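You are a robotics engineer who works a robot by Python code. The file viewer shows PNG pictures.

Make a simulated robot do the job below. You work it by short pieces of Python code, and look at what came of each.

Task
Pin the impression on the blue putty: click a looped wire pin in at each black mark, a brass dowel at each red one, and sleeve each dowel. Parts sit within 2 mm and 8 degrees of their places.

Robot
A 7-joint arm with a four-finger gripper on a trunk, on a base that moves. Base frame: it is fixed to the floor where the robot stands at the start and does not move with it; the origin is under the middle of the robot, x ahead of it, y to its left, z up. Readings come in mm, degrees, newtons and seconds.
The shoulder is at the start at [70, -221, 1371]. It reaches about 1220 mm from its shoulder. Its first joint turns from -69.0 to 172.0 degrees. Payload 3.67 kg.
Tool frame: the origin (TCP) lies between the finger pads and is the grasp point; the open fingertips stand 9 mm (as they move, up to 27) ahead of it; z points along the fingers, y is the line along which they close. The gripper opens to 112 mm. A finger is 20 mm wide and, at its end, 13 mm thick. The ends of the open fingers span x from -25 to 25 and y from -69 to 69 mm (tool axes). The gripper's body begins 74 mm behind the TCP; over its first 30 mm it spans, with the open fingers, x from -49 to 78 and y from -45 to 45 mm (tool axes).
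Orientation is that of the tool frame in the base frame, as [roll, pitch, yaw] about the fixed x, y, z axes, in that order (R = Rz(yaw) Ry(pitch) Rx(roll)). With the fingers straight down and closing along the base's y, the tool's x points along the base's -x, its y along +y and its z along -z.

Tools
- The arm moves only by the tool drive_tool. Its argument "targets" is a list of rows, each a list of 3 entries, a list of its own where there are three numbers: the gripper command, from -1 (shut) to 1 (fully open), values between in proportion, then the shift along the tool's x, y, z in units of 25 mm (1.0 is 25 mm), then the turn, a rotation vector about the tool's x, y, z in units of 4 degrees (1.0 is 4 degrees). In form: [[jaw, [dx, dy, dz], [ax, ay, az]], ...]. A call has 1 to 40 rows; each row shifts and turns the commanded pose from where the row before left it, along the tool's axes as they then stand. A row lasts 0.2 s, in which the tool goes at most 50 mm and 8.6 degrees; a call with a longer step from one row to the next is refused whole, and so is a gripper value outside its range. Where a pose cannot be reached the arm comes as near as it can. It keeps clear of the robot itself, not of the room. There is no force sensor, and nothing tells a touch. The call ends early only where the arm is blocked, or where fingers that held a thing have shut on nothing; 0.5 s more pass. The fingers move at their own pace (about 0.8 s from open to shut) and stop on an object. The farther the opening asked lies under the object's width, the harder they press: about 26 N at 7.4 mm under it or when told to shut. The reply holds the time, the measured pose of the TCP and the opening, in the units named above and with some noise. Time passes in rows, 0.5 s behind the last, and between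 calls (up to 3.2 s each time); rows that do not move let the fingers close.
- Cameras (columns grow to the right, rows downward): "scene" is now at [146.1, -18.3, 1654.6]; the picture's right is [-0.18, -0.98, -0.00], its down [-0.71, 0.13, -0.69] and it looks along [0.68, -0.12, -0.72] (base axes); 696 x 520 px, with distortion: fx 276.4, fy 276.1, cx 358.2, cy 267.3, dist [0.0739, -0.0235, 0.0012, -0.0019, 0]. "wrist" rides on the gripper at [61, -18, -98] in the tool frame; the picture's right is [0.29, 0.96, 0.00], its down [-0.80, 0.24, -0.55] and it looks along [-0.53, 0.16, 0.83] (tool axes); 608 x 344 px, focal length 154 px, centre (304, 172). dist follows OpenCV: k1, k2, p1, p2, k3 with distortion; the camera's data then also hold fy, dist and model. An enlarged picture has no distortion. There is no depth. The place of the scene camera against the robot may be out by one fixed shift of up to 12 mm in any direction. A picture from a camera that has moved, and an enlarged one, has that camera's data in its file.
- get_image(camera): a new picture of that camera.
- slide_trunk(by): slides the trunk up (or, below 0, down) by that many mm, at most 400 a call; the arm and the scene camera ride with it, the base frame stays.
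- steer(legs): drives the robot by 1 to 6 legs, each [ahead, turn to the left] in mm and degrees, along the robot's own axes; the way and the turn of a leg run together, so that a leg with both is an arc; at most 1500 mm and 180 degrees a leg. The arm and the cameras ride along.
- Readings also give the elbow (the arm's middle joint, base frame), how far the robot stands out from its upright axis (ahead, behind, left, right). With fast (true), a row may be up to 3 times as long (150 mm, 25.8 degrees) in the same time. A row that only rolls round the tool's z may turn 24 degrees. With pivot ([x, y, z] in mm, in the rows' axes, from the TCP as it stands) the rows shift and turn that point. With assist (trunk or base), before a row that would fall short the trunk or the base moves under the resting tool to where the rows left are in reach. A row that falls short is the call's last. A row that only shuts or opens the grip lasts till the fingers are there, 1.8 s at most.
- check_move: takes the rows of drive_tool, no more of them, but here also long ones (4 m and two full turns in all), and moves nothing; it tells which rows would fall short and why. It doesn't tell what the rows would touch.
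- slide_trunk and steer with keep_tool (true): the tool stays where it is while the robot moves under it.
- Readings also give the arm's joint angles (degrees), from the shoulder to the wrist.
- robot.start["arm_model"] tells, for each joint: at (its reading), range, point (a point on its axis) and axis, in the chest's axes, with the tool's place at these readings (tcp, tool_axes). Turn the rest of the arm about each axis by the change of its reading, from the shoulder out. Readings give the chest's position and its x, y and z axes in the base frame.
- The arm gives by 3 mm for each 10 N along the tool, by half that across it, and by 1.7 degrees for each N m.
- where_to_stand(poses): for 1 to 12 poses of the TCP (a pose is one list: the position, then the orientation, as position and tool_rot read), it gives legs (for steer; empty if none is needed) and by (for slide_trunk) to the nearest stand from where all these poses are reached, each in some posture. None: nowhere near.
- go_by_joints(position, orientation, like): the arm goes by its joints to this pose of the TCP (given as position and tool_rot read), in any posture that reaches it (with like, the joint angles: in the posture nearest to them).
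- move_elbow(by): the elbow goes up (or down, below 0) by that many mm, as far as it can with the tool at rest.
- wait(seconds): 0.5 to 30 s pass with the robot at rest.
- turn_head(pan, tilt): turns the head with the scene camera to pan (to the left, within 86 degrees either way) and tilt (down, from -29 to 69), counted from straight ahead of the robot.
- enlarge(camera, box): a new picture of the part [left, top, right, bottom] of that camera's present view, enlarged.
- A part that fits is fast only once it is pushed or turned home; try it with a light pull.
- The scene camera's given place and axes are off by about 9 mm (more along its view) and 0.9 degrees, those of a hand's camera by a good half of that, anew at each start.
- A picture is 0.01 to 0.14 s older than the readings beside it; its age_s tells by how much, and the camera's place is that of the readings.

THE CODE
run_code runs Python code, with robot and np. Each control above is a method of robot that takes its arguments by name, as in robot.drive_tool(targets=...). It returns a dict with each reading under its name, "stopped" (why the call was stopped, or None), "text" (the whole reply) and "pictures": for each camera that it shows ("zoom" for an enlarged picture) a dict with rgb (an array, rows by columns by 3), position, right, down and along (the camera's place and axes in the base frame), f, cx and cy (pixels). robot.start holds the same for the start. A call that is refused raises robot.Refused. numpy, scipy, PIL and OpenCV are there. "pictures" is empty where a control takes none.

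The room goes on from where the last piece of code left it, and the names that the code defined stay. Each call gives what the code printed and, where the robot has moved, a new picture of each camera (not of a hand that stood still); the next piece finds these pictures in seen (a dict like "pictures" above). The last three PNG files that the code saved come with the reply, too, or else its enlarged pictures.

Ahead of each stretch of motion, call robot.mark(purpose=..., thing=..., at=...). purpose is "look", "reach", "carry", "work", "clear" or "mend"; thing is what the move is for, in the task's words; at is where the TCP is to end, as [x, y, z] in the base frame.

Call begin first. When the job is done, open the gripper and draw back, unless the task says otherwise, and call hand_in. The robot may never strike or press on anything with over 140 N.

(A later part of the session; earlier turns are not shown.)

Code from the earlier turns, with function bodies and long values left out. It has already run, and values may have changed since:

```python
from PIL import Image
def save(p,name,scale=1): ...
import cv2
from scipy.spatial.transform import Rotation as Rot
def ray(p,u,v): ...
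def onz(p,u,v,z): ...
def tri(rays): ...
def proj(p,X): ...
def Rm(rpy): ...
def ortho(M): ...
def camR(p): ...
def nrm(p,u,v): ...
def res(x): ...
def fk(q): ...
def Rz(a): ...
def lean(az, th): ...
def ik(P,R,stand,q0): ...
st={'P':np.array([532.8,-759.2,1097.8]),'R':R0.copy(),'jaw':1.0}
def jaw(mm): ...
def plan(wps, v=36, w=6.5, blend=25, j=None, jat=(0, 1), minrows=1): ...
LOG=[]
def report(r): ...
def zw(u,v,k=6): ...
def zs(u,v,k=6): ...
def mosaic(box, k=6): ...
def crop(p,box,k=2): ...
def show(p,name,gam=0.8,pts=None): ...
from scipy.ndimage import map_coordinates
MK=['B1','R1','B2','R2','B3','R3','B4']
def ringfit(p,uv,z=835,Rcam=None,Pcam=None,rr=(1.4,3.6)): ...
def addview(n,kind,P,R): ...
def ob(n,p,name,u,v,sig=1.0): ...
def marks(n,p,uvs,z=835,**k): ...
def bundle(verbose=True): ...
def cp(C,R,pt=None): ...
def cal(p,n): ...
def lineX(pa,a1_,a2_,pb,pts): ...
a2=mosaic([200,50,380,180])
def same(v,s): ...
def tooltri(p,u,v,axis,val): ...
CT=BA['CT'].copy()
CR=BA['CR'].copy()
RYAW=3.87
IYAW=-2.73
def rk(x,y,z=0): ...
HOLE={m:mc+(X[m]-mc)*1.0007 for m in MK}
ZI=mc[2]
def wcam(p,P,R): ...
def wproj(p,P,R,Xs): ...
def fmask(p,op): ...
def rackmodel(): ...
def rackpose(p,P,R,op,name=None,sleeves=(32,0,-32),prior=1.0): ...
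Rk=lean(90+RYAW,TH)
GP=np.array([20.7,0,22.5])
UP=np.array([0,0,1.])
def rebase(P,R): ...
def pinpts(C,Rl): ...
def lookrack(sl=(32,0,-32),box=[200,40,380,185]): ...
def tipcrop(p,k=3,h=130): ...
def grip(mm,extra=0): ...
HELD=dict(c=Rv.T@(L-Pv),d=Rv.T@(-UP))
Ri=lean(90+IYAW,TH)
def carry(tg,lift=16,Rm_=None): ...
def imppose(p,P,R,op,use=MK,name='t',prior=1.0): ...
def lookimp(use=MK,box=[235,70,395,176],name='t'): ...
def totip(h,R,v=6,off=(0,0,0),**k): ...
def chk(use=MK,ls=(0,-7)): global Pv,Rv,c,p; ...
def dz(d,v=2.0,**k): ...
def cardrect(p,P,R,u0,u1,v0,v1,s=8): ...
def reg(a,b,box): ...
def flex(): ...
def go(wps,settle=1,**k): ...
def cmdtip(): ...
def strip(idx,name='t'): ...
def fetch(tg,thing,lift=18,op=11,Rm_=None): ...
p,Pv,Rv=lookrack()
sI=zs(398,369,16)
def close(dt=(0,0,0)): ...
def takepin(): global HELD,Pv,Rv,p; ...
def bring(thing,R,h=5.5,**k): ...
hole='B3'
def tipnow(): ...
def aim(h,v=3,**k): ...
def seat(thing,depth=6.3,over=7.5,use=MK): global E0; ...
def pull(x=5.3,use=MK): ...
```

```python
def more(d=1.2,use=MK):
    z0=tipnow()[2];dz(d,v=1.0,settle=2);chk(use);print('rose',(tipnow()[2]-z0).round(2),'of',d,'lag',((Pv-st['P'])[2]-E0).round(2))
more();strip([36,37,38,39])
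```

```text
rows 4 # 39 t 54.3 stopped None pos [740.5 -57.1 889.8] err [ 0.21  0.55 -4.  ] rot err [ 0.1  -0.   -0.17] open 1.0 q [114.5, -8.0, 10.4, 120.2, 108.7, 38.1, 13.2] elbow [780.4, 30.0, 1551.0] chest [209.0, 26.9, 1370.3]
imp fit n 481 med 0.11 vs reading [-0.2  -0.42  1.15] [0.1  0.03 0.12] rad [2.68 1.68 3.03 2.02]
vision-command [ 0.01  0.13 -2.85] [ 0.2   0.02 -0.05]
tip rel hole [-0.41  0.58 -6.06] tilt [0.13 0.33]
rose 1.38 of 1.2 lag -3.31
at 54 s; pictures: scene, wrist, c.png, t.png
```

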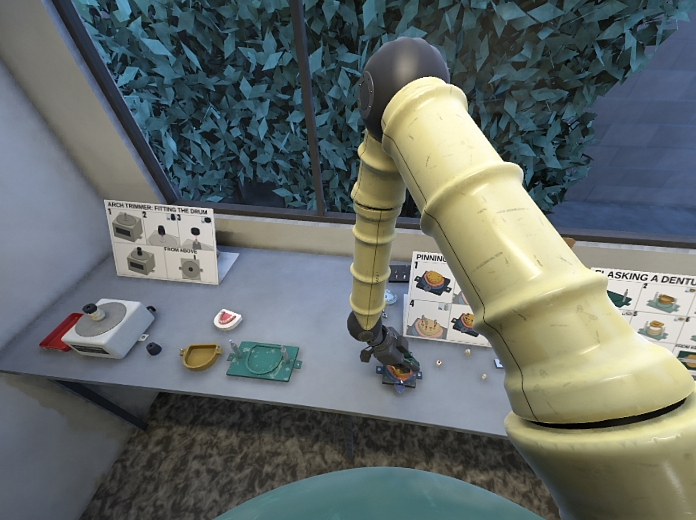

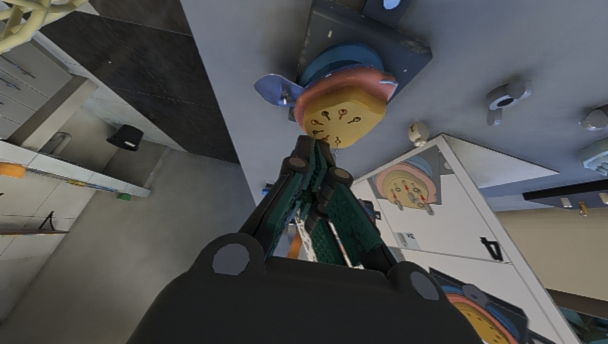

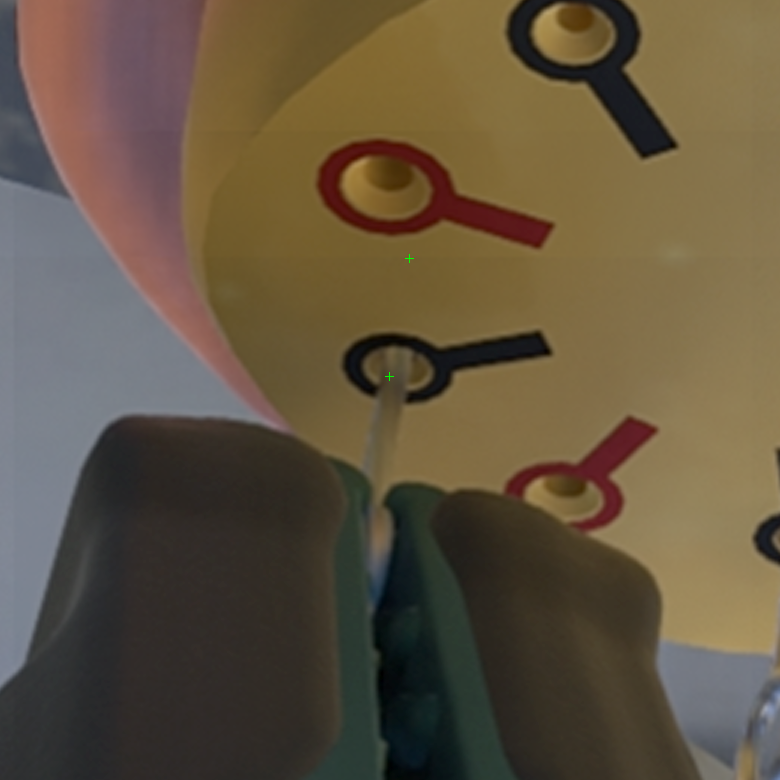

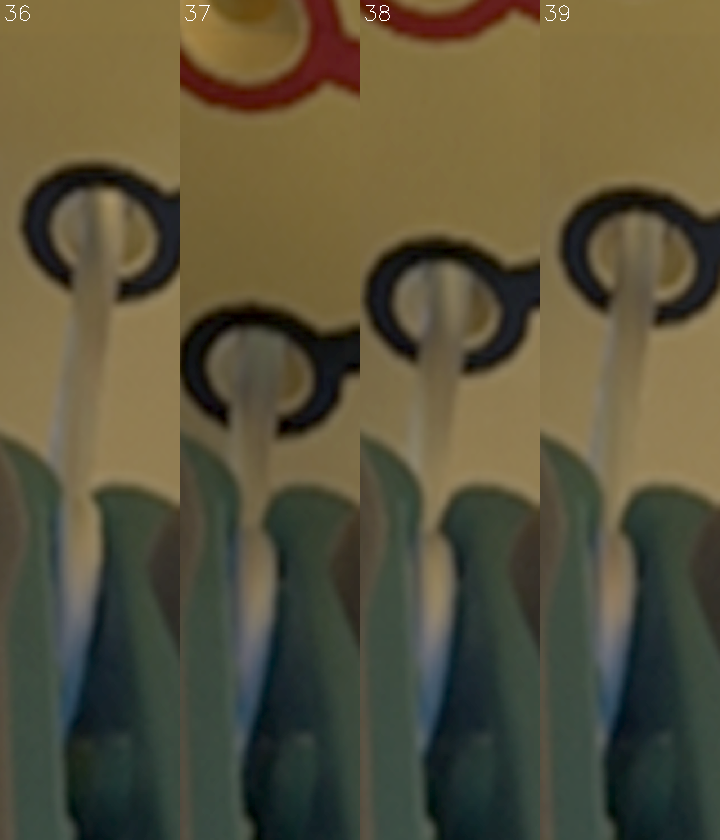

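```python
def scal(p,use=MK):
    q=cal(p,'S2');d=[]
    for m in use:
        u=proj(q,HOLE[m]);f=ringfit(q,u,ZI)
        if f is not None and f[2]<0.06: d.append(f[0]-u)
    d=np.array(d);sh=np.median(d,0);q['cx']+=sh[0];q['cy']+=sh[1];print('scene shift',sh,d.std(0));return q
qs=scal(sI);Ls=HOLE['B4']+11*UP
def ring(C,Rl,n=16): return np.array([C+Rl@np.array([0,3.3*np.cos(a),3.3*np.sin(a)]) for a in np.radians(np.arange(0,360,360/n))]+[C,C+Rl@np.array([0,0,-11.])])
def tile(q,pr,Xs,h=60,k=5,gam=0.75):
    u=pr(q,Xs);m=((u.min(0)+u.max(0))/2).round();c_=crop(q,[m[0]-h,m[1]-h,m[0]+h,m[1]+h],k)
    im=np.ascontiguousarray((255*(c_['rgb']/255.)**gam).astype(np.uint8))
    for a in pr(c_,Xs): cv2.circle(im,(int(round(a[0])),int(round(a[1]))),2,(0,255,0),-1)
    return im
sp=lambda q,Xs:np.array([proj(q,x) for x in Xs])
wp=lambda i:(lambda q,Xs:wproj(q,LOG[i]['Pv'],LOG[i]['Rv'],Xs))
Xs=ring(Ls,Rz(IYAW))
ims=[tile(qs,sp,Xs,30,8)]+[tile(LOG[i]['p'],wp(i),Xs,60,4) for i in(31,34)]
ims2=[tile(LOG[35]['p'],wp(35),Xs,60,4),tile(a2,wp(2),ring(rk(30,48,11),Rz(RYAW)),60,4),tile(LOG[32]['p'],wp(32),ring(rk(30,16,11),Rz(RYAW)),60,4)]
Image.fromarray(np.vstack([np.hstack(ims),np.hstack(ims2)])).save('t.png')
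```

```text
scene shift [-0.3  -2.28] [0.12 0.11]
at 54 s; pictures: t.png
```

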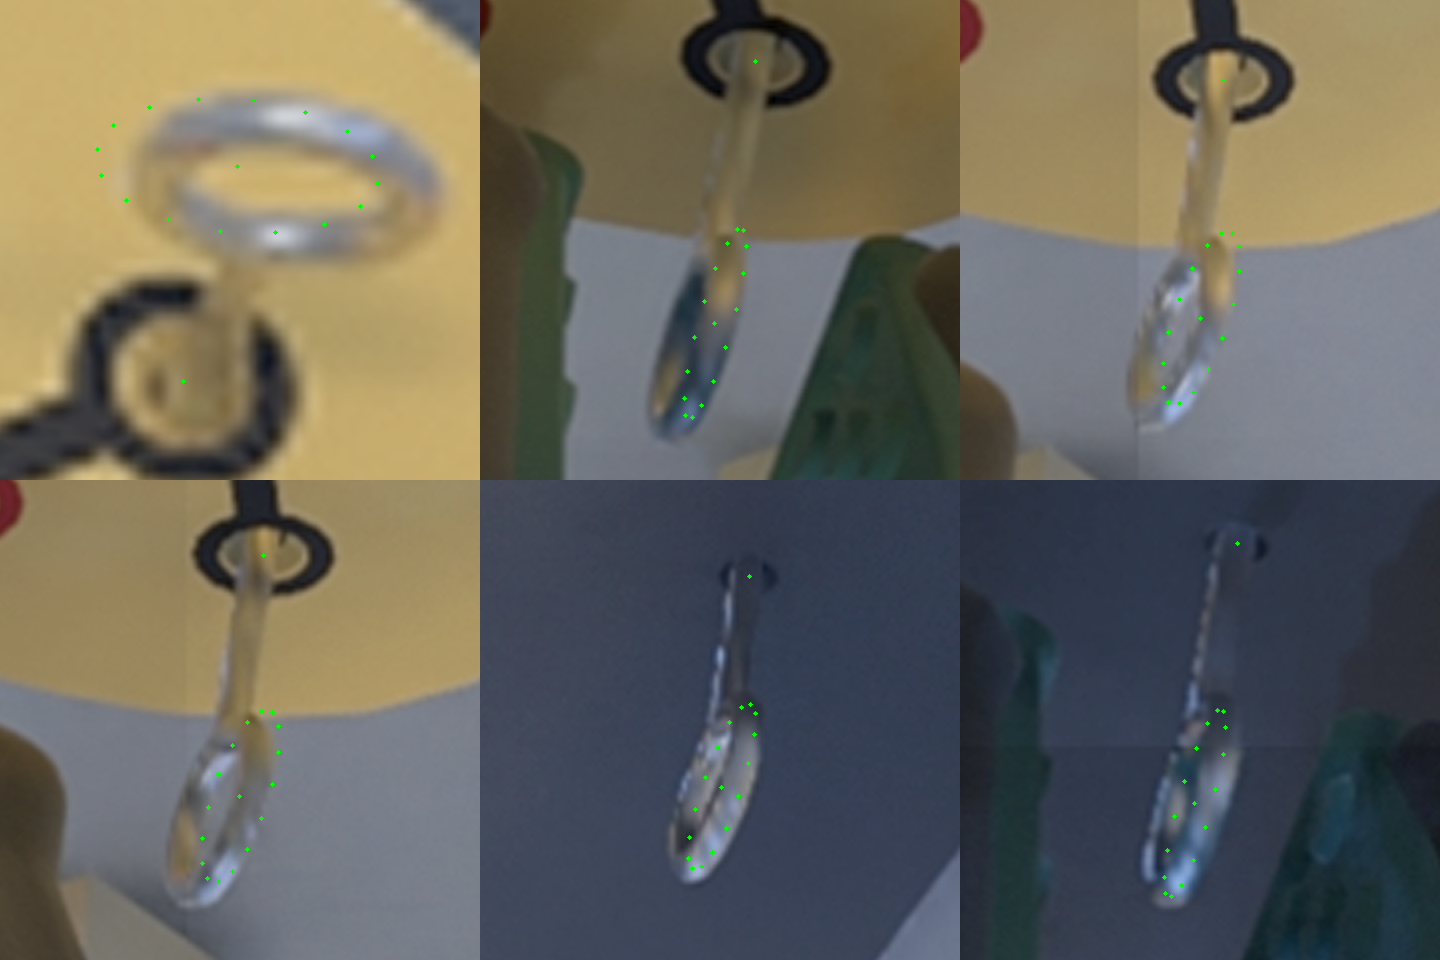

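```python
go([(st['P']+[0.2,0.3,8.0],st['R'])],v=4,settle=1);chk();strip([34,35,39,40,7,25])
```

```text
rows 5 # 40 t 55.5 stopped None pos [739.6 -58.  901. ] err [-0.89 -0.65 -0.8 ] rot err [-0.1   0.09 -0.23] open 1.0 q [115.6, -7.6, 10.8, 120.9, 109.3, 38.9, 12.5] elbow [779.1, 22.6, 1558.5] chest [208.7, 26.8, 1370.3]
imp fit n 561 med 0.12 vs reading [ 0.2   0.25 -0.12] [0.07 0.06 0.19] rad [2.68 1.68 3.03 2.02]
vision-command [-0.69 -0.41 -0.92] [-0.03  0.15 -0.04]
tip rel hole [-1.02  0.14  3.86] tilt [0.  0.1]
at 55 s; pictures: scene, wrist, c.png, t.png
```

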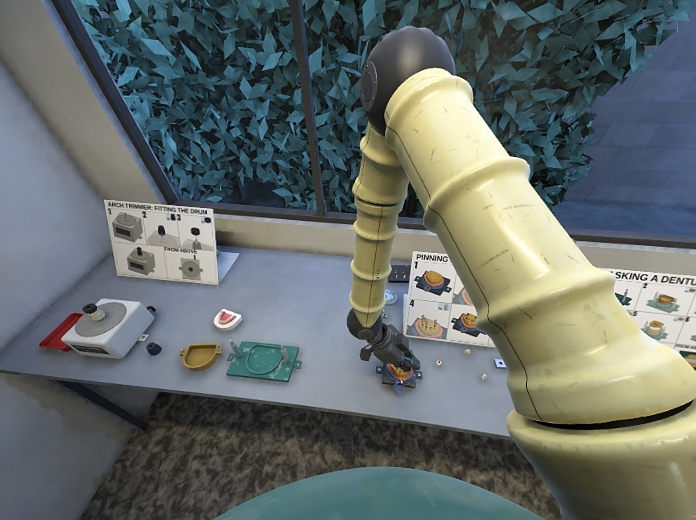

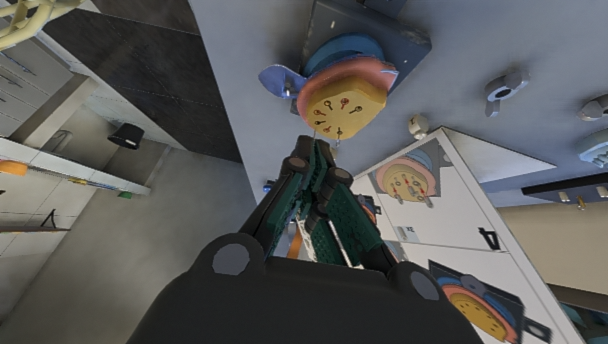

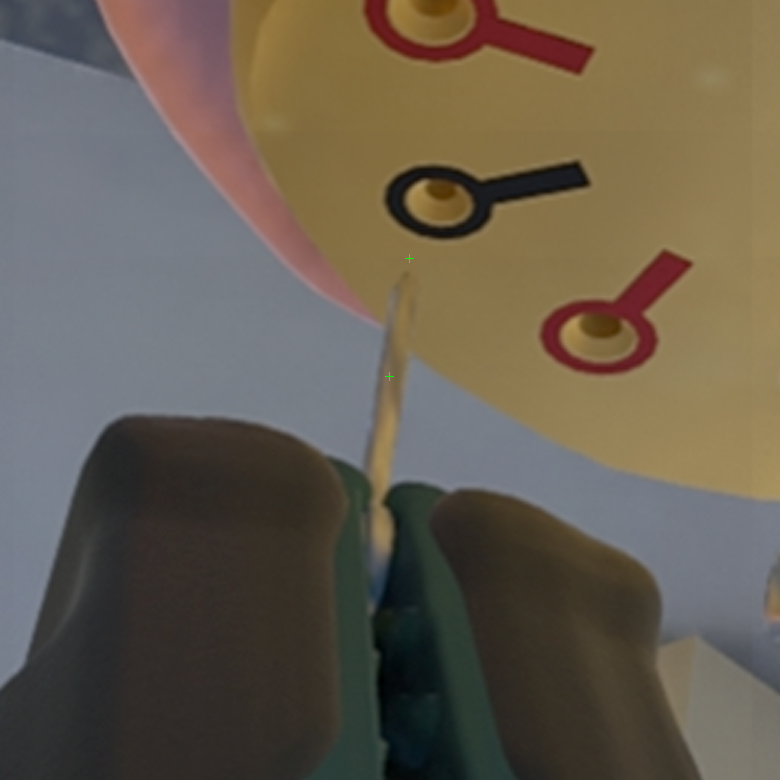

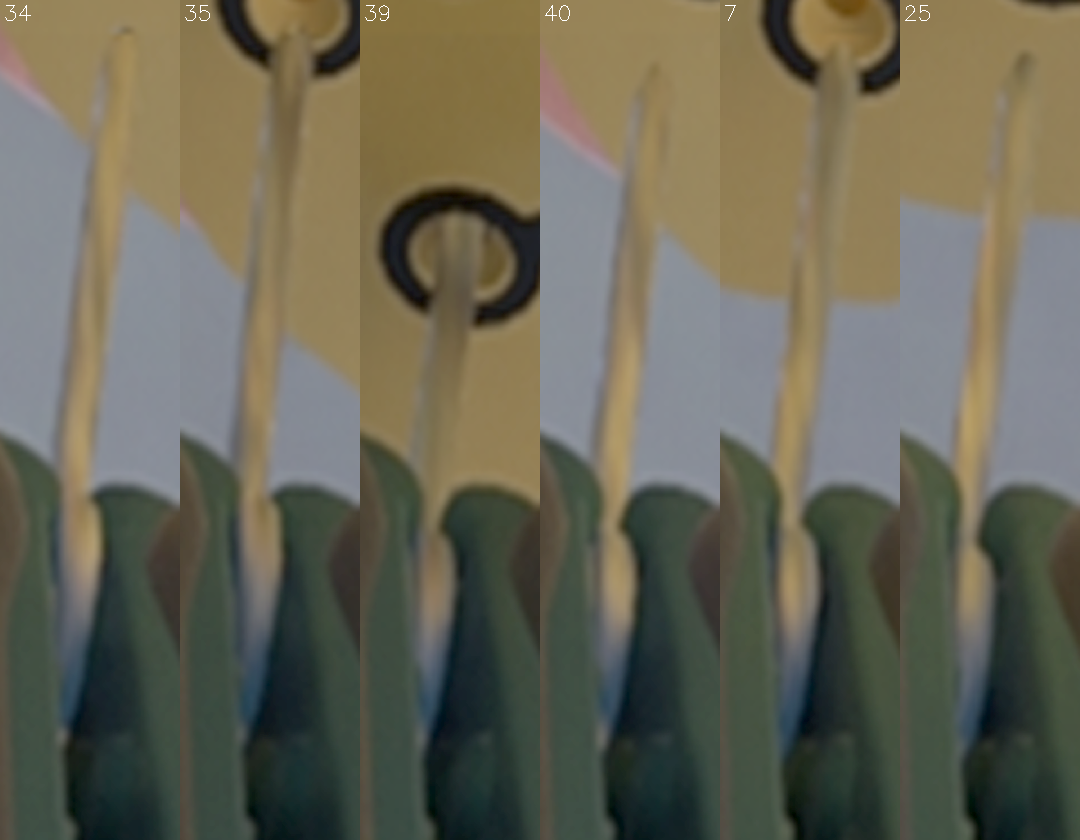

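```python
sh=Rv.T@np.array([0,-0.5,0.58]);HELD['c']=HELD['c']+sh;HELD['tip']=HELD['tip']+sh
d=-tipnow();go([(st['P']+[d[0],d[1],-2.5],st['R']),(st['P']+d-5*UP,st['R'])],v=3,blend=1);chk()
```

```text
rows 7 # 41 t 56.9 stopped None pos [741.4 -57.9 892.9] err [-0.11 -0.91  0.53] rot err [-0.1   0.   -0.17] open 1.0 q [114.6, -7.8, 10.6, 120.2, 108.9, 38.7, 12.9] elbow [779.0, 25.9, 1551.7] chest [208.4, 26.7, 1370.3]
imp fit n 532 med 0.12 vs reading [-0.88  0.09  0.17] [0.04 0.05 0.1 ] rad [2.68 1.68 3.03 2.02]
vision-command [-0.99 -0.82  0.7 ] [-0.06  0.06 -0.07]
tip rel hole [-0.22 -0.44 -3.38] tilt [0.09 0.07]
at 57 s; pictures: scene, wrist, c.png
```

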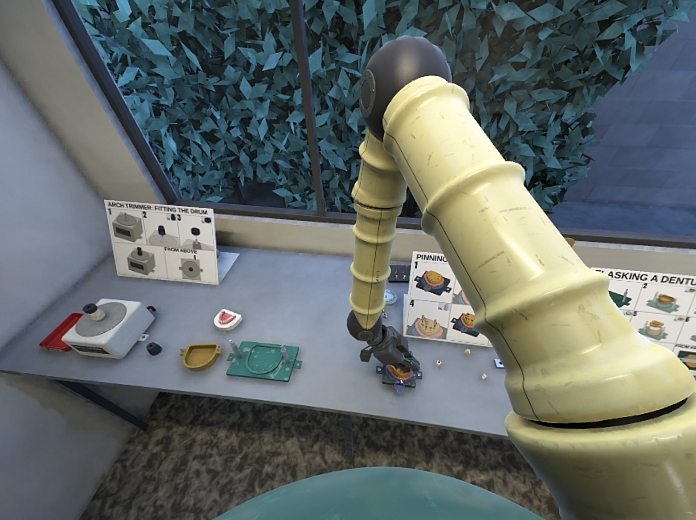

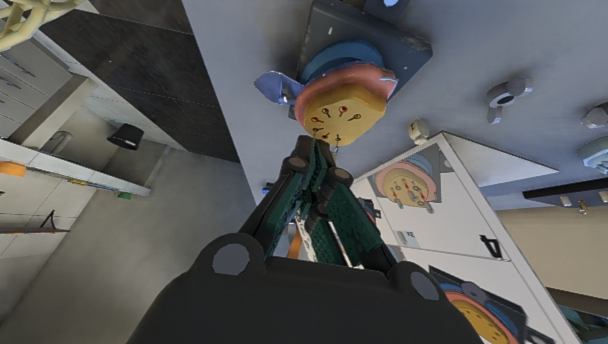

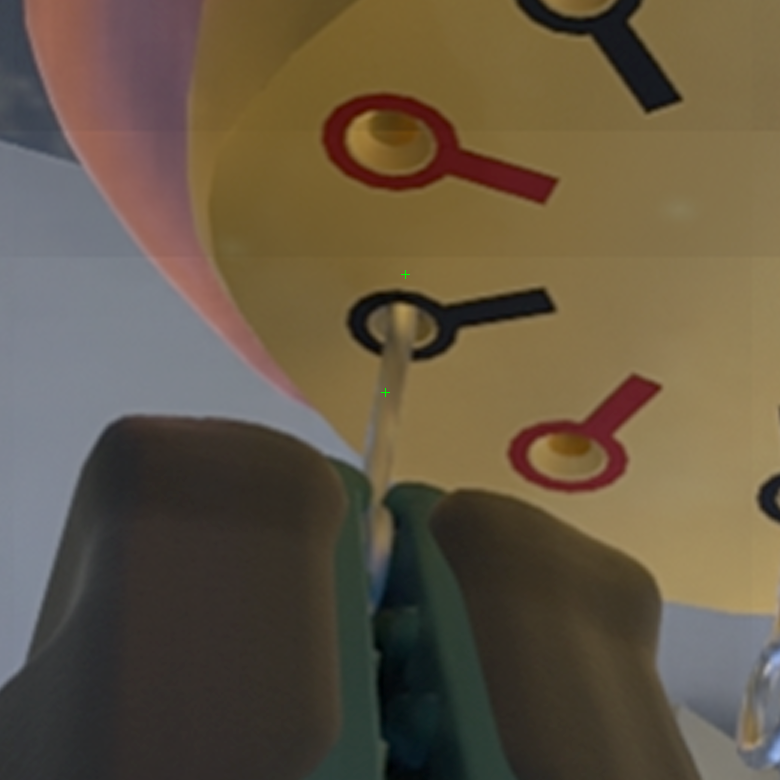

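```python
E0=(Pv-st['P'])[2]
go([(st['P']+[0.2,0.2,-3.8],st['R']),(st['P']+[0.2,-0.5,-12.0],st['R'])],v=4,blend=0,settle=2);chk()
lag=(Pv-st['P'])[2]-E0;z0=tipnow()[2];print('lag',lag)
go([(st['P']+[0,0.6,lag+3.6],st['R'])],v=2.5,settle=2);chk();print('rose',tipnow()[2]-z0,'lag',(Pv-st['P'])[2]-E0)
strip([41,42,43])
```

```text
rows 8 # 42 t 58.6 stopped None pos [741.2 -58.  884.1] err [-0.51 -0.51  3.73] rot err [-0.1   0.   -0.17] open 1.0 q [113.8, -8.3, 10.1, 119.5, 109.1, 38.1, 12.9] elbow [781.0, 29.3, 1543.4] chest [208.2, 26.2, 1369.4]
imp fit n 345 med 0.11 vs reading [-0.28  0.67  0.26] [0.04 0.06 0.1 ] rad [2.68 1.68 3.03 2.02]
vision-command [-0.79  0.16  4.  ] [-0.06  0.06 -0.07]
tip rel hole [  0.18   0.04 -12.09] tilt [0.09 0.07]
lag 3.2934474378167806
rows 8 # 43 t 60.3 stopped None pos [742.3 -57.  886.5] err [ 0.59 -0.11 -0.76] rot err [-0.28  0.34 -0.2 ] open 1.0 q [113.9, -8.1, 10.3, 119.5, 109.4, 38.5, 12.4] elbow [782.0, 28.3, 1544.1] chest [210.1, 26.2, 1369.1]
imp fit n 363 med 0.11 vs reading [-1.2  -0.19 -0.76] [0.05 0.02 0.22] rad [2.68 1.68 3.03 2.02]
vision-command [-0.61 -0.31 -1.52] [-0.23  0.36  0.02]
tip rel hole [  0.09   0.03 -10.72] tilt [-0.21 -0.1 ]
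rose 1.3679154791420842 lag -2.223196219456213
at 60 s; pictures: scene, wrist, c.png, t.png
```

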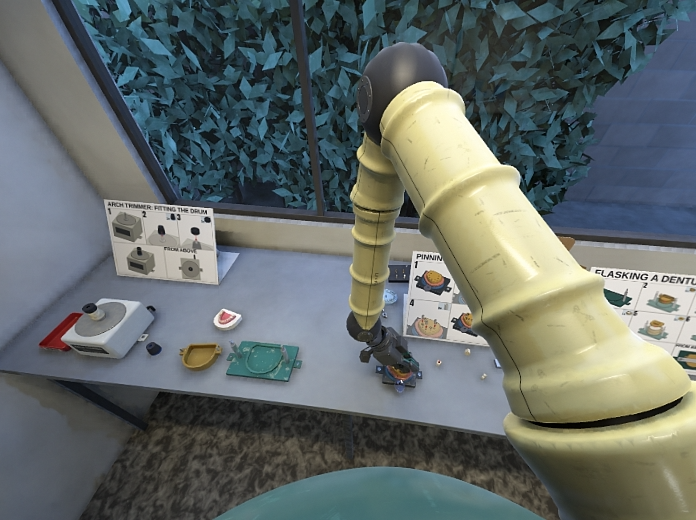

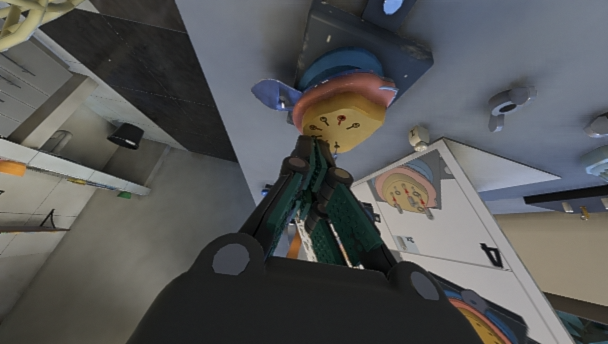

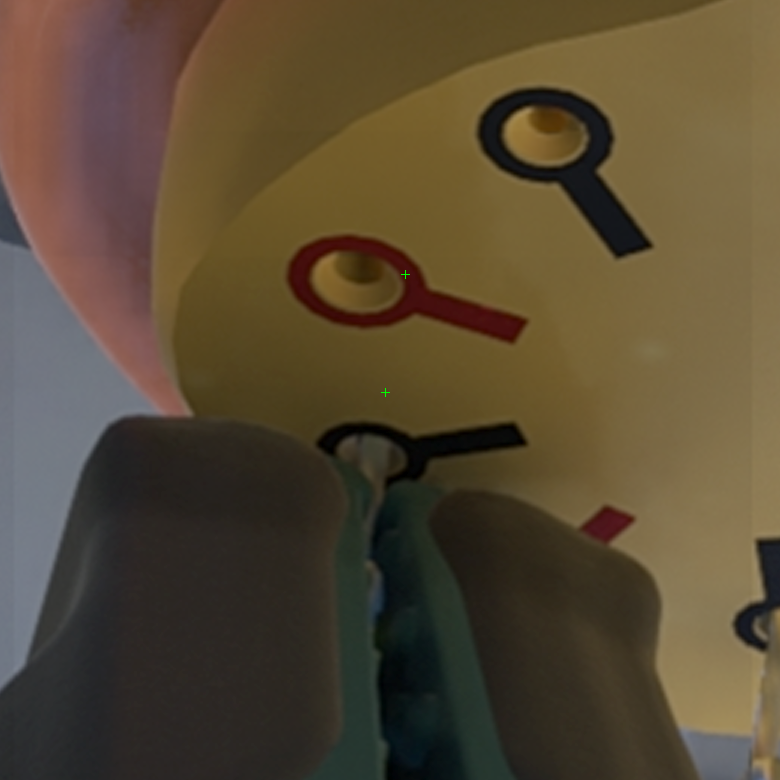

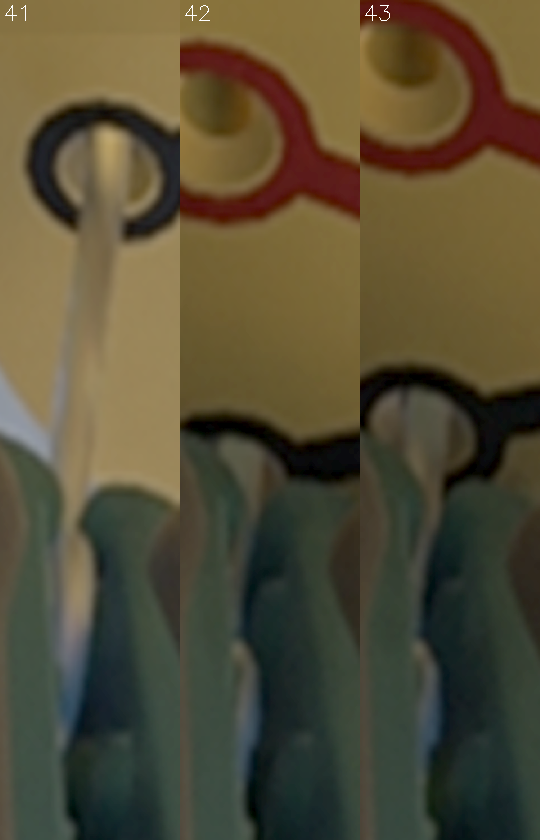

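```python
def twist(a,up=0.7,use=MK):
    ax=HOLE[hole]-(Pv-st['P']);Q=Rz(a);go([(ax+Q@(st['P']-ax)+up*UP,Q@st['R'])],v=10,w=2.5,settle=2);chk(use)
def pinview(i,holes,name='t',yaws=(0,)):
    ims=[tile(LOG[i]['p'],wp(i),ring(HOLE[h]+11*UP,Rz(IYAW+y)),50,6) for h in holes for y in yaws];Image.fromarray(np.hstack(ims)).save(name+'.png')
twist(4.5);print('yaw',Rot.from_matrix(Rv).as_euler('xyz',degrees=True)[2]-90-IYAW)
robot.mark(purpose='clear',thing='looped wire pin',at=st['P'].tolist())
grip(10,extra=1);chk();pinview(len(LOG)-1,[hole],yaws=(0,4.5))
```

```text
rows 4 # 44 t 61.2 stopped None pos [742.6 -57.2 886.7] err [ 0.66 -0.34 -1.26] rot err [ 0.09  0.33 -0.4 ] open 1.0 q [114.3, -9.9, 9.6, 120.6, 105.7, 37.1, 13.1] elbow [773.5, 44.7, 1549.9] chest [210.2, 26.5, 1369.1]
imp fit n 349 med 0.11 vs reading [-1.31 -0.18 -0.8 ] [-0.07 -0.03  0.16] rad [2.68 1.68 3.03 2.02]
vision-command [-0.66 -0.52 -2.06] [ 0.02  0.3  -0.24]
tip rel hole [  0.1    0.06 -10.54] tilt [-0.16  0.16]
yaw 4.465362499196882
# 45 t 61.9 stopped None pos [742.1 -57.3 887.5] err [ 0.16 -0.44 -0.46] rot err [-0.    0.08 -0.33] open 10.4 q [114.4, -10.0, 9.6, 120.7, 105.5, 37.1, 13.4] elbow [772.0, 43.3, 1548.4] chest [210.2, 26.5, 1369.1]
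imp fit n 367 med 0.11 vs reading [-0.11  0.27 -0.54] [0.05 0.01 0.11] rad [2.68 1.68 3.03 2.03]
vision-command [ 0.05 -0.17 -1.  ] [ 0.04  0.09 -0.21]
tip rel hole [ 0.98  0.43 -9.48] tilt [0.05 0.18]
at 62 s; pictures: scene, wrist, c.png, t.png
```

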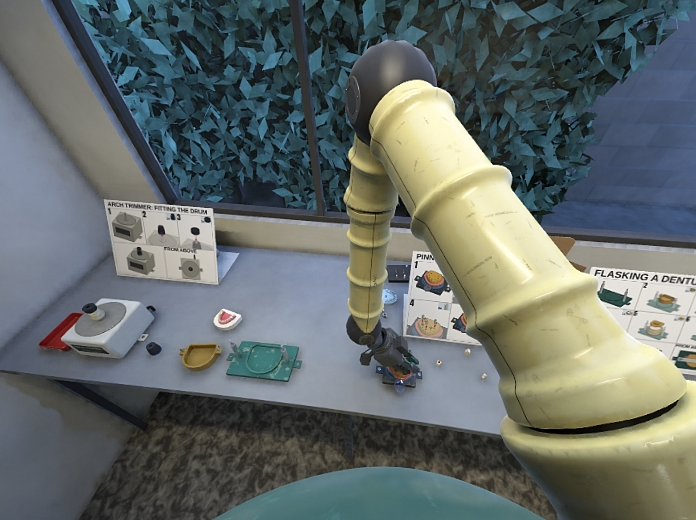

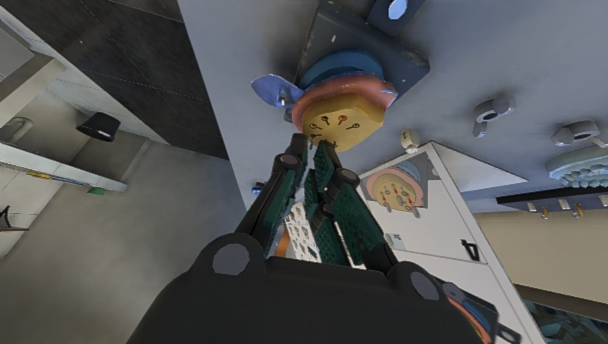

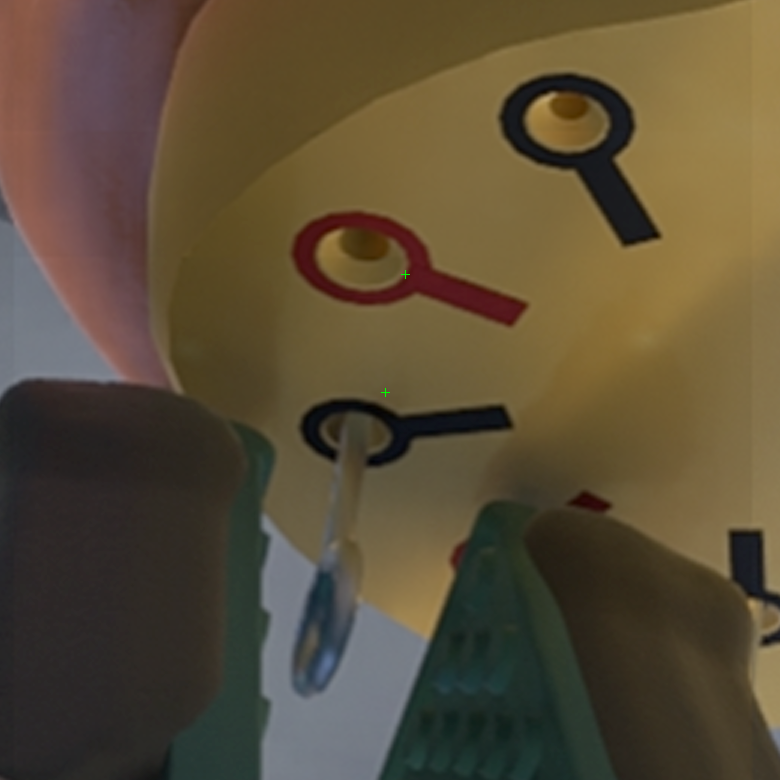

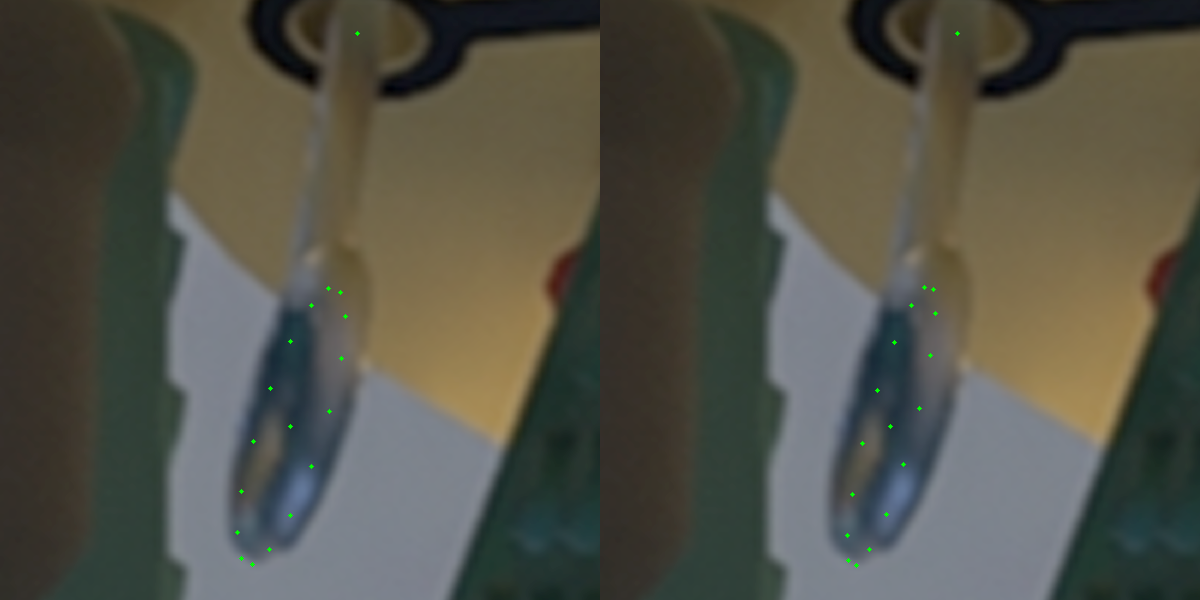

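```python
def loopfit(i,C,yaw0,rr=(3.3,0.6),free_r=False):
    q=LOG[i]['p'];P,R=LOG[i]['Pv'],LOG[i]['Rv'];cam=P+R@CT;los=(C-cam);D=np.linalg.norm(los);los/=D
    e1=np.cross(los,UP);e1/=np.linalg.norm(e1);e2=np.cross(e1,los)
    ph=np.radians(np.arange(0,360,4));an=np.radians(np.arange(0,360,1.));sc=q['f']/((R.T@(C-cam))@CR)[2]
    img=cv2.GaussianBlur(q['rgb'].astype(np.float32),(0,0),0.5)
    def outline(x):
        Cc=C+x[0]*e1+x[1]*e2;Y=Cc+(Rz(yaw0+x[2])@np.array([0*ph,x[3]*np.cos(ph),x[3]*np.sin(ph)])).T
        u=wproj(q,P,R,Y);t=np.roll(u,-1,0)-np.roll(u,1,0);t/=np.linalg.norm(t,axis=1)[:,None];n=np.c_[-t[:,1],t[:,0]];n*=np.sign(((u-u.mean(0))*n).sum())
        return u+n*x[4]*sc,n
    use=np.sin(ph)>-0.75
    def score(x):
        u,n=outline(x);a=u+0.7*n;b=u-0.7*n
        return -np.sqrt(np.sqrt(sum((map_coordinates(img[...,k],[a[:,1],a[:,0]],order=1)-map_coordinates(img[...,k],[b[:,1],b[:,0]],order=1))**2 for k in range(3))))[use].mean()
    from scipy.optimize import minimize
    b=min((score([a,b_,y,*rr]),a,b_,y) for a in np.arange(-1.4,1.41,0.1) for b_ in np.arange(-1.2,1.21,0.3) for y in(-4,-2,0,2,4,6))
    if free_r: x=minimize(score,[*b[1:],*rr],method='Powell').x
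    else: x=np.r_[minimize(lambda x:score([*x,*rr]),b[1:],method='Nelder-Mead',options=dict(initial_simplex=np.array(b[1:])+np.r_[np.zeros((1,3)),np.diag([.05,.1,1])])).x,rr]
    u,n=outline(x);m=u.mean(0).round();c_=crop(q,[m[0]-25,m[1]-40,m[0]+25,m[1]+40],6);im=np.ascontiguousarray((255*(c_['rgb']/255.)**0.7).astype(np.uint8))
    for a in u[::2]: cv2.circle(im,(int(round((a[0]-m[0]+25)*6)),int(round((a[1]-m[1]+40)*6))),1,(0,255,0),-1)
    print(i,'side,up,yaw,R,r',x,'e1',e1);return im
ims=[loopfit(34,HOLE['B4']+11*UP,IYAW),loopfit(31,HOLE['B4']+11*UP,IYAW),loopfit(2,rk(30,48,11),RYAW),loopfit(32,rk(30,16,11),RYAW),loopfit(45,HOLE['B3']+11*UP,IYAW)]
Image.fromarray(np.hstack(ims)).save('t.png')
sJ=zs(398,369,16);show(sJ,'s')
```

```text
34 side,up,yaw,R,r [0.8  0.53 1.82 3.3  0.6 ] e1 [-0.94 -0.33  0.  ]
31 side,up,yaw,R,r [ 0.53  0.39 -0.46  3.3   0.6 ] e1 [-0.99 -0.16  0.  ]
Traceback (most recent call last):
  File "code60", line 22, in <module>
    ims=[loopfit(34,HOLE['B4']+11*UP,IYAW),loopfit(31,HOLE['B4']+11*UP,IYAW),loopfit(2,rk(30,48,11),RYAW),loopfit(32,rk(30,16,11),RYAW),loopfit(45,HOLE['B3']+11*UP,IYAW)]
                                                                             ~~~~~~~^^^^^^^^^^^^^^^^^^^^^
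  File "code60", line 3, in loopfit
    q=LOG[i]['p'];P,R=LOG[i]['Pv'],LOG[i]['Rv'];cam=P+R@CT;los=(C-cam);D=np.linalg.norm(los);los/=D
      ~~~~~~^^^^^
KeyError: 'p'
at 62 s; pictures: none, as the robot has not moved
```

```python
LOG[2]['p']=a2
ims=[loopfit(34,HOLE['B4']+11*UP,IYAW),loopfit(31,HOLE['B4']+11*UP,IYAW),loopfit(2,rk(30,48,11),RYAW),loopfit(32,rk(30,16,11),RYAW),loopfit(45,HOLE['B3']+11*UP,IYAW)]
Image.fromarray(np.hstack(ims)).save('t.png')
sJ=zs(398,369,16);show(sJ,'s')
```

```text
34 side,up,yaw,R,r [0.8  0.53 1.82 3.3  0.6 ] e1 [-0.94 -0.33  0.  ]
31 side,up,yaw,R,r [ 0.53  0.39 -0.46  3.3   0.6 ] e1 [-0.99 -0.16  0.  ]
2 side,up,yaw,R,r [ 0.24 -0.06  0.27  3.3   0.6 ] e1 [-0.93 -0.37  0.  ]
32 side,up,yaw,R,r [ 0.1  -0.29 -0.78  3.3   0.6 ] e1 [-0.96 -0.27  0.  ]
45 side,up,yaw,R,r [-0.13 -0.67  3.47  3.3   0.6 ] e1 [-0.98 -0.22  0.  ]
at 62 s; pictures: t.png, s.png
```

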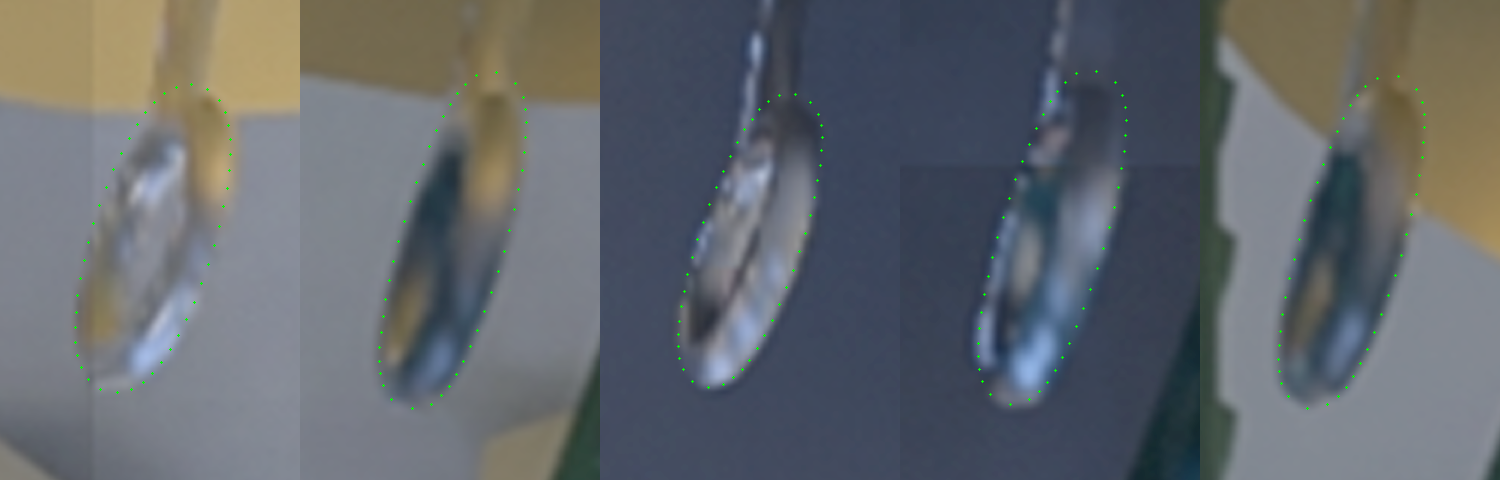

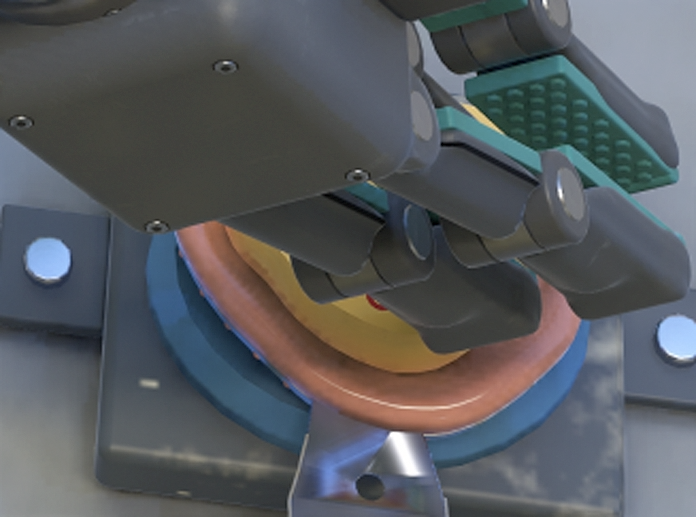

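```python
EOFF=np.array([1.3,-0.5,-0.6])
L=rk(30,-16,11.1);fetch(cp(L,Rk,GP),'looped wire pin',lift=20)
p,Pv,Rv=lookrack(box=[170,0,400,180]);print('loop in tool',Rv.T@(L-Pv))
c=tipcrop(p);show(c,'c',0.7,pts=wproj(c,Pv,Rv,pinpts(L,Rz(RYAW))))
sI2=zs(398,369,16);show(sI2,'s');qs=scal(sI2)
Image.fromarray(np.hstack([tile(qs,sp,ring(HOLE[h]+11*UP,Rz(IYAW)),30,8) for h in('B4','B3')])).save('t.png')
```

```text
# 46 t 66.8 stopped None pos [1212.9  -89.9  856.1] err [ 0.29 -2.12  1.68] rot err [ 0.09  0.17 -0.18] open 10.4 q [89.4, 7.2, 16.0, 43.3, 121.9, 65.7, -51.1] elbow [846.2, -94.7, 1328.0] chest [209.2, 24.7, 1371.4]
rack fit n 133 med 0.18 vs reading [ 0.62  1.03 -2.28] [-0.01 -0.03 -0.03]
vision-command [ 0.91 -1.09 -0.6 ] [ 0.08  0.14 -0.22]
loop in tool [21.13  0.49 22.21]
scene shift [-0.68  0.04] [0.18 0.13]
at 67 s; pictures: scene, wrist, c.png, s.png, t.png
```

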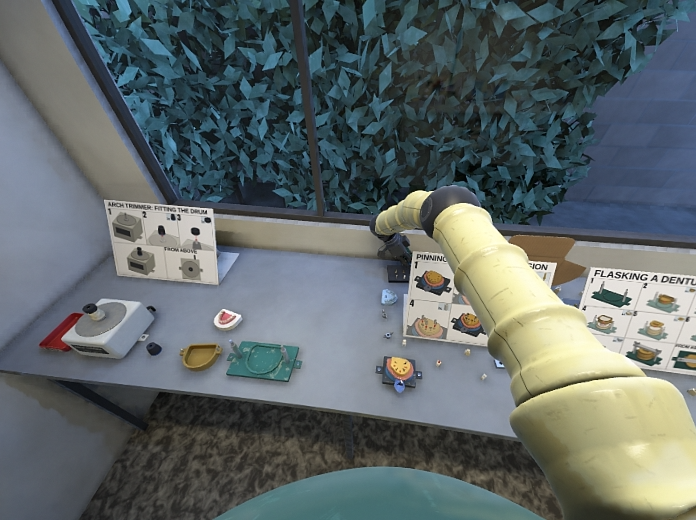

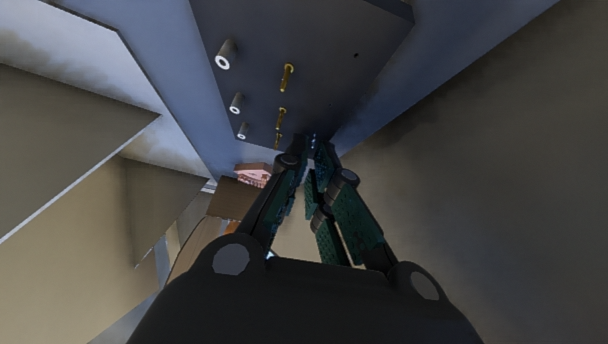

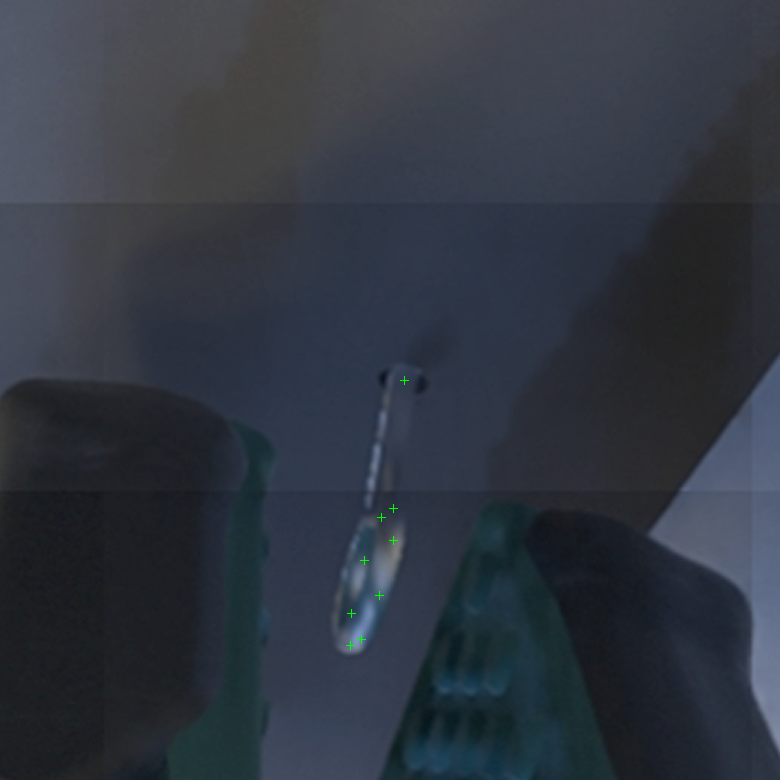

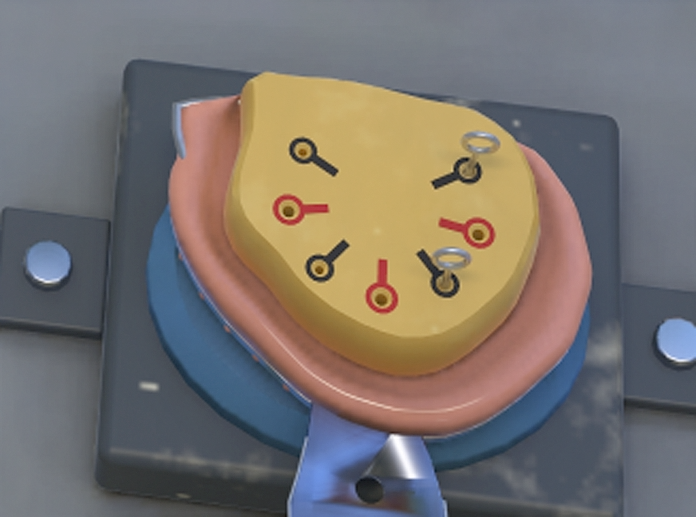

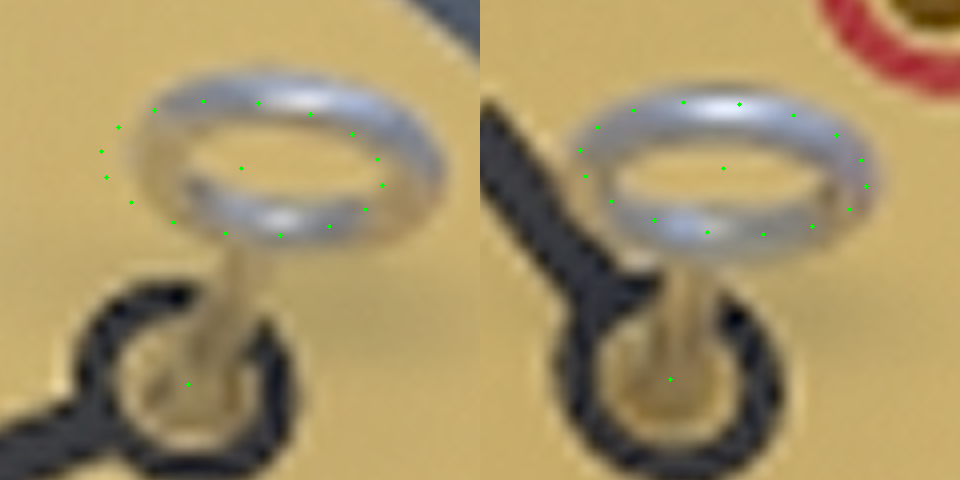

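```python
ims=[loopfit(i,HOLE['B4']+11*UP,IYAW,rr=(3.2,0.6)) for i in(31,34,35,36,39,40,41)]
Image.fromarray(np.hstack(ims)).save('t.png')
Image.fromarray(np.hstack([tile(LOG[i]['p'],wp(i),ring(HOLE['B4']+11*UP,Rz(IYAW)),55,3) for i in(34,40,41,44,45)])).save('c.png')
```

```text
31 side,up,yaw,R,r [ 0.52  0.46 -1.01  3.2   0.6 ] e1 [-0.99 -0.16  0.  ]
34 side,up,yaw,R,r [0.8  0.56 0.93 3.2  0.6 ] e1 [-0.94 -0.33  0.  ]
35 side,up,yaw,R,r [0.76 0.59 0.31 3.2  0.6 ] e1 [-0.94 -0.33  0.  ]
36 side,up,yaw,R,r [0.56 0.25 2.64 3.2  0.6 ] e1 [-0.94 -0.33  0.  ]
39 side,up,yaw,R,r [0.75 0.47 3.48 3.2  0.6 ] e1 [-0.94 -0.33  0.  ]
40 side,up,yaw,R,r [0.78 0.58 0.68 3.2  0.6 ] e1 [-0.94 -0.34  0.  ]
41 side,up,yaw,R,r [0.78 0.5  5.73 3.2  0.6 ] e1 [-0.94 -0.33  0.  ]
at 67 s; pictures: c.png
```

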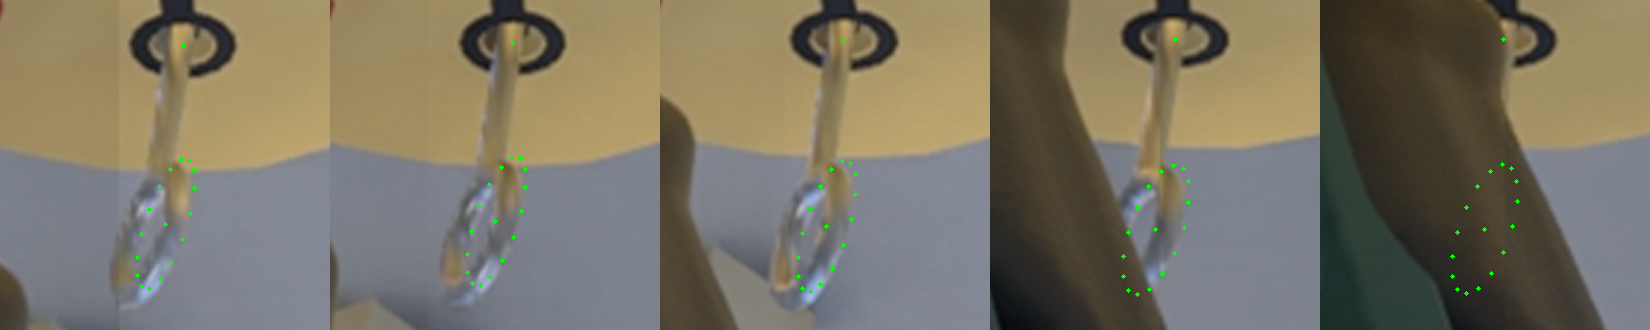

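```python
def takepin():
    global p,Pv,Rv,HELD
    e=Rv.T@(L-Pv)-GP;close((0,e[1],0) if np.abs(e[[0,2]]).max()<1.2 else e)
    p,Pv,Rv=lookrack(box=[170,0,400,180]);HELD=dict(c=Rv.T@(L-Pv),d=Rv.T@(-UP));print('loop in tool',HELD['c']);HELD['c'][1]=-0.07;HELD['tip']=HELD['c']+18*HELD['d']
    c=tipcrop(p);show(c,'t',0.7,pts=wproj(c,Pv,Rv,pinpts(L,Rz(RYAW))))
def bring(thing,R,h=4.5,**k):
    tg=cp(HOLE[hole]+h*UP+[0.0,0.5,0],R,HELD['tip'])
    robot.mark(purpose='carry',thing=thing,at=tg[0].tolist());carry(tg,**k)
takepin();hole='B1'
if 0.5<LOG[-1]['op']<2.5:
    bring('looped wire pin',Ri);chk()
```

```text
# 47 t 67.6 stopped None pos [1213.7  -90.8  853.3] err [ 0.6  -3.05 -1.12] rot err [-0.02  0.33 -0.1 ] open 1.2 q [89.2, 7.1, 16.1, 42.8, 121.9, 66.0, -51.4] elbow [845.9, -88.3, 1328.3] chest [209.4, 24.4, 1371.4]
rack fit n 134 med 0.18 vs reading [ 0.65  1.59 -0.01] [ 0.05 -0.06 -0.12]
vision-command [ 1.24 -1.46 -1.13] [ 0.03  0.26 -0.22]
loop in tool [21.16 -0.25 21.53]
# 48 t 72.0 stopped None pos [764.8 -31.5 900.1] err [-0.27  0.77 -0.14] rot err [-0.01 -0.16  0.34] open 1.2 q [115.1, -7.5, 12.5, 116.7, 112.9, 41.8, 8.2] elbow [776.5, 24.9, 1558.5] chest [209.4, 24.7, 1371.3]
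imp fit n 391 med 0.11 vs reading [-0.09  1.   -0.43] [-0.03  0.05 -0.05] rad [2.67 1.69 3.02 2.04]
vision-command [-0.36  1.77 -0.58] [-0.03 -0.11  0.29]
tip rel hole [-0.29  2.24  3.92] tilt [ 0.37 -0.09]
at 72 s; pictures: scene, wrist, t.png, c.png
```

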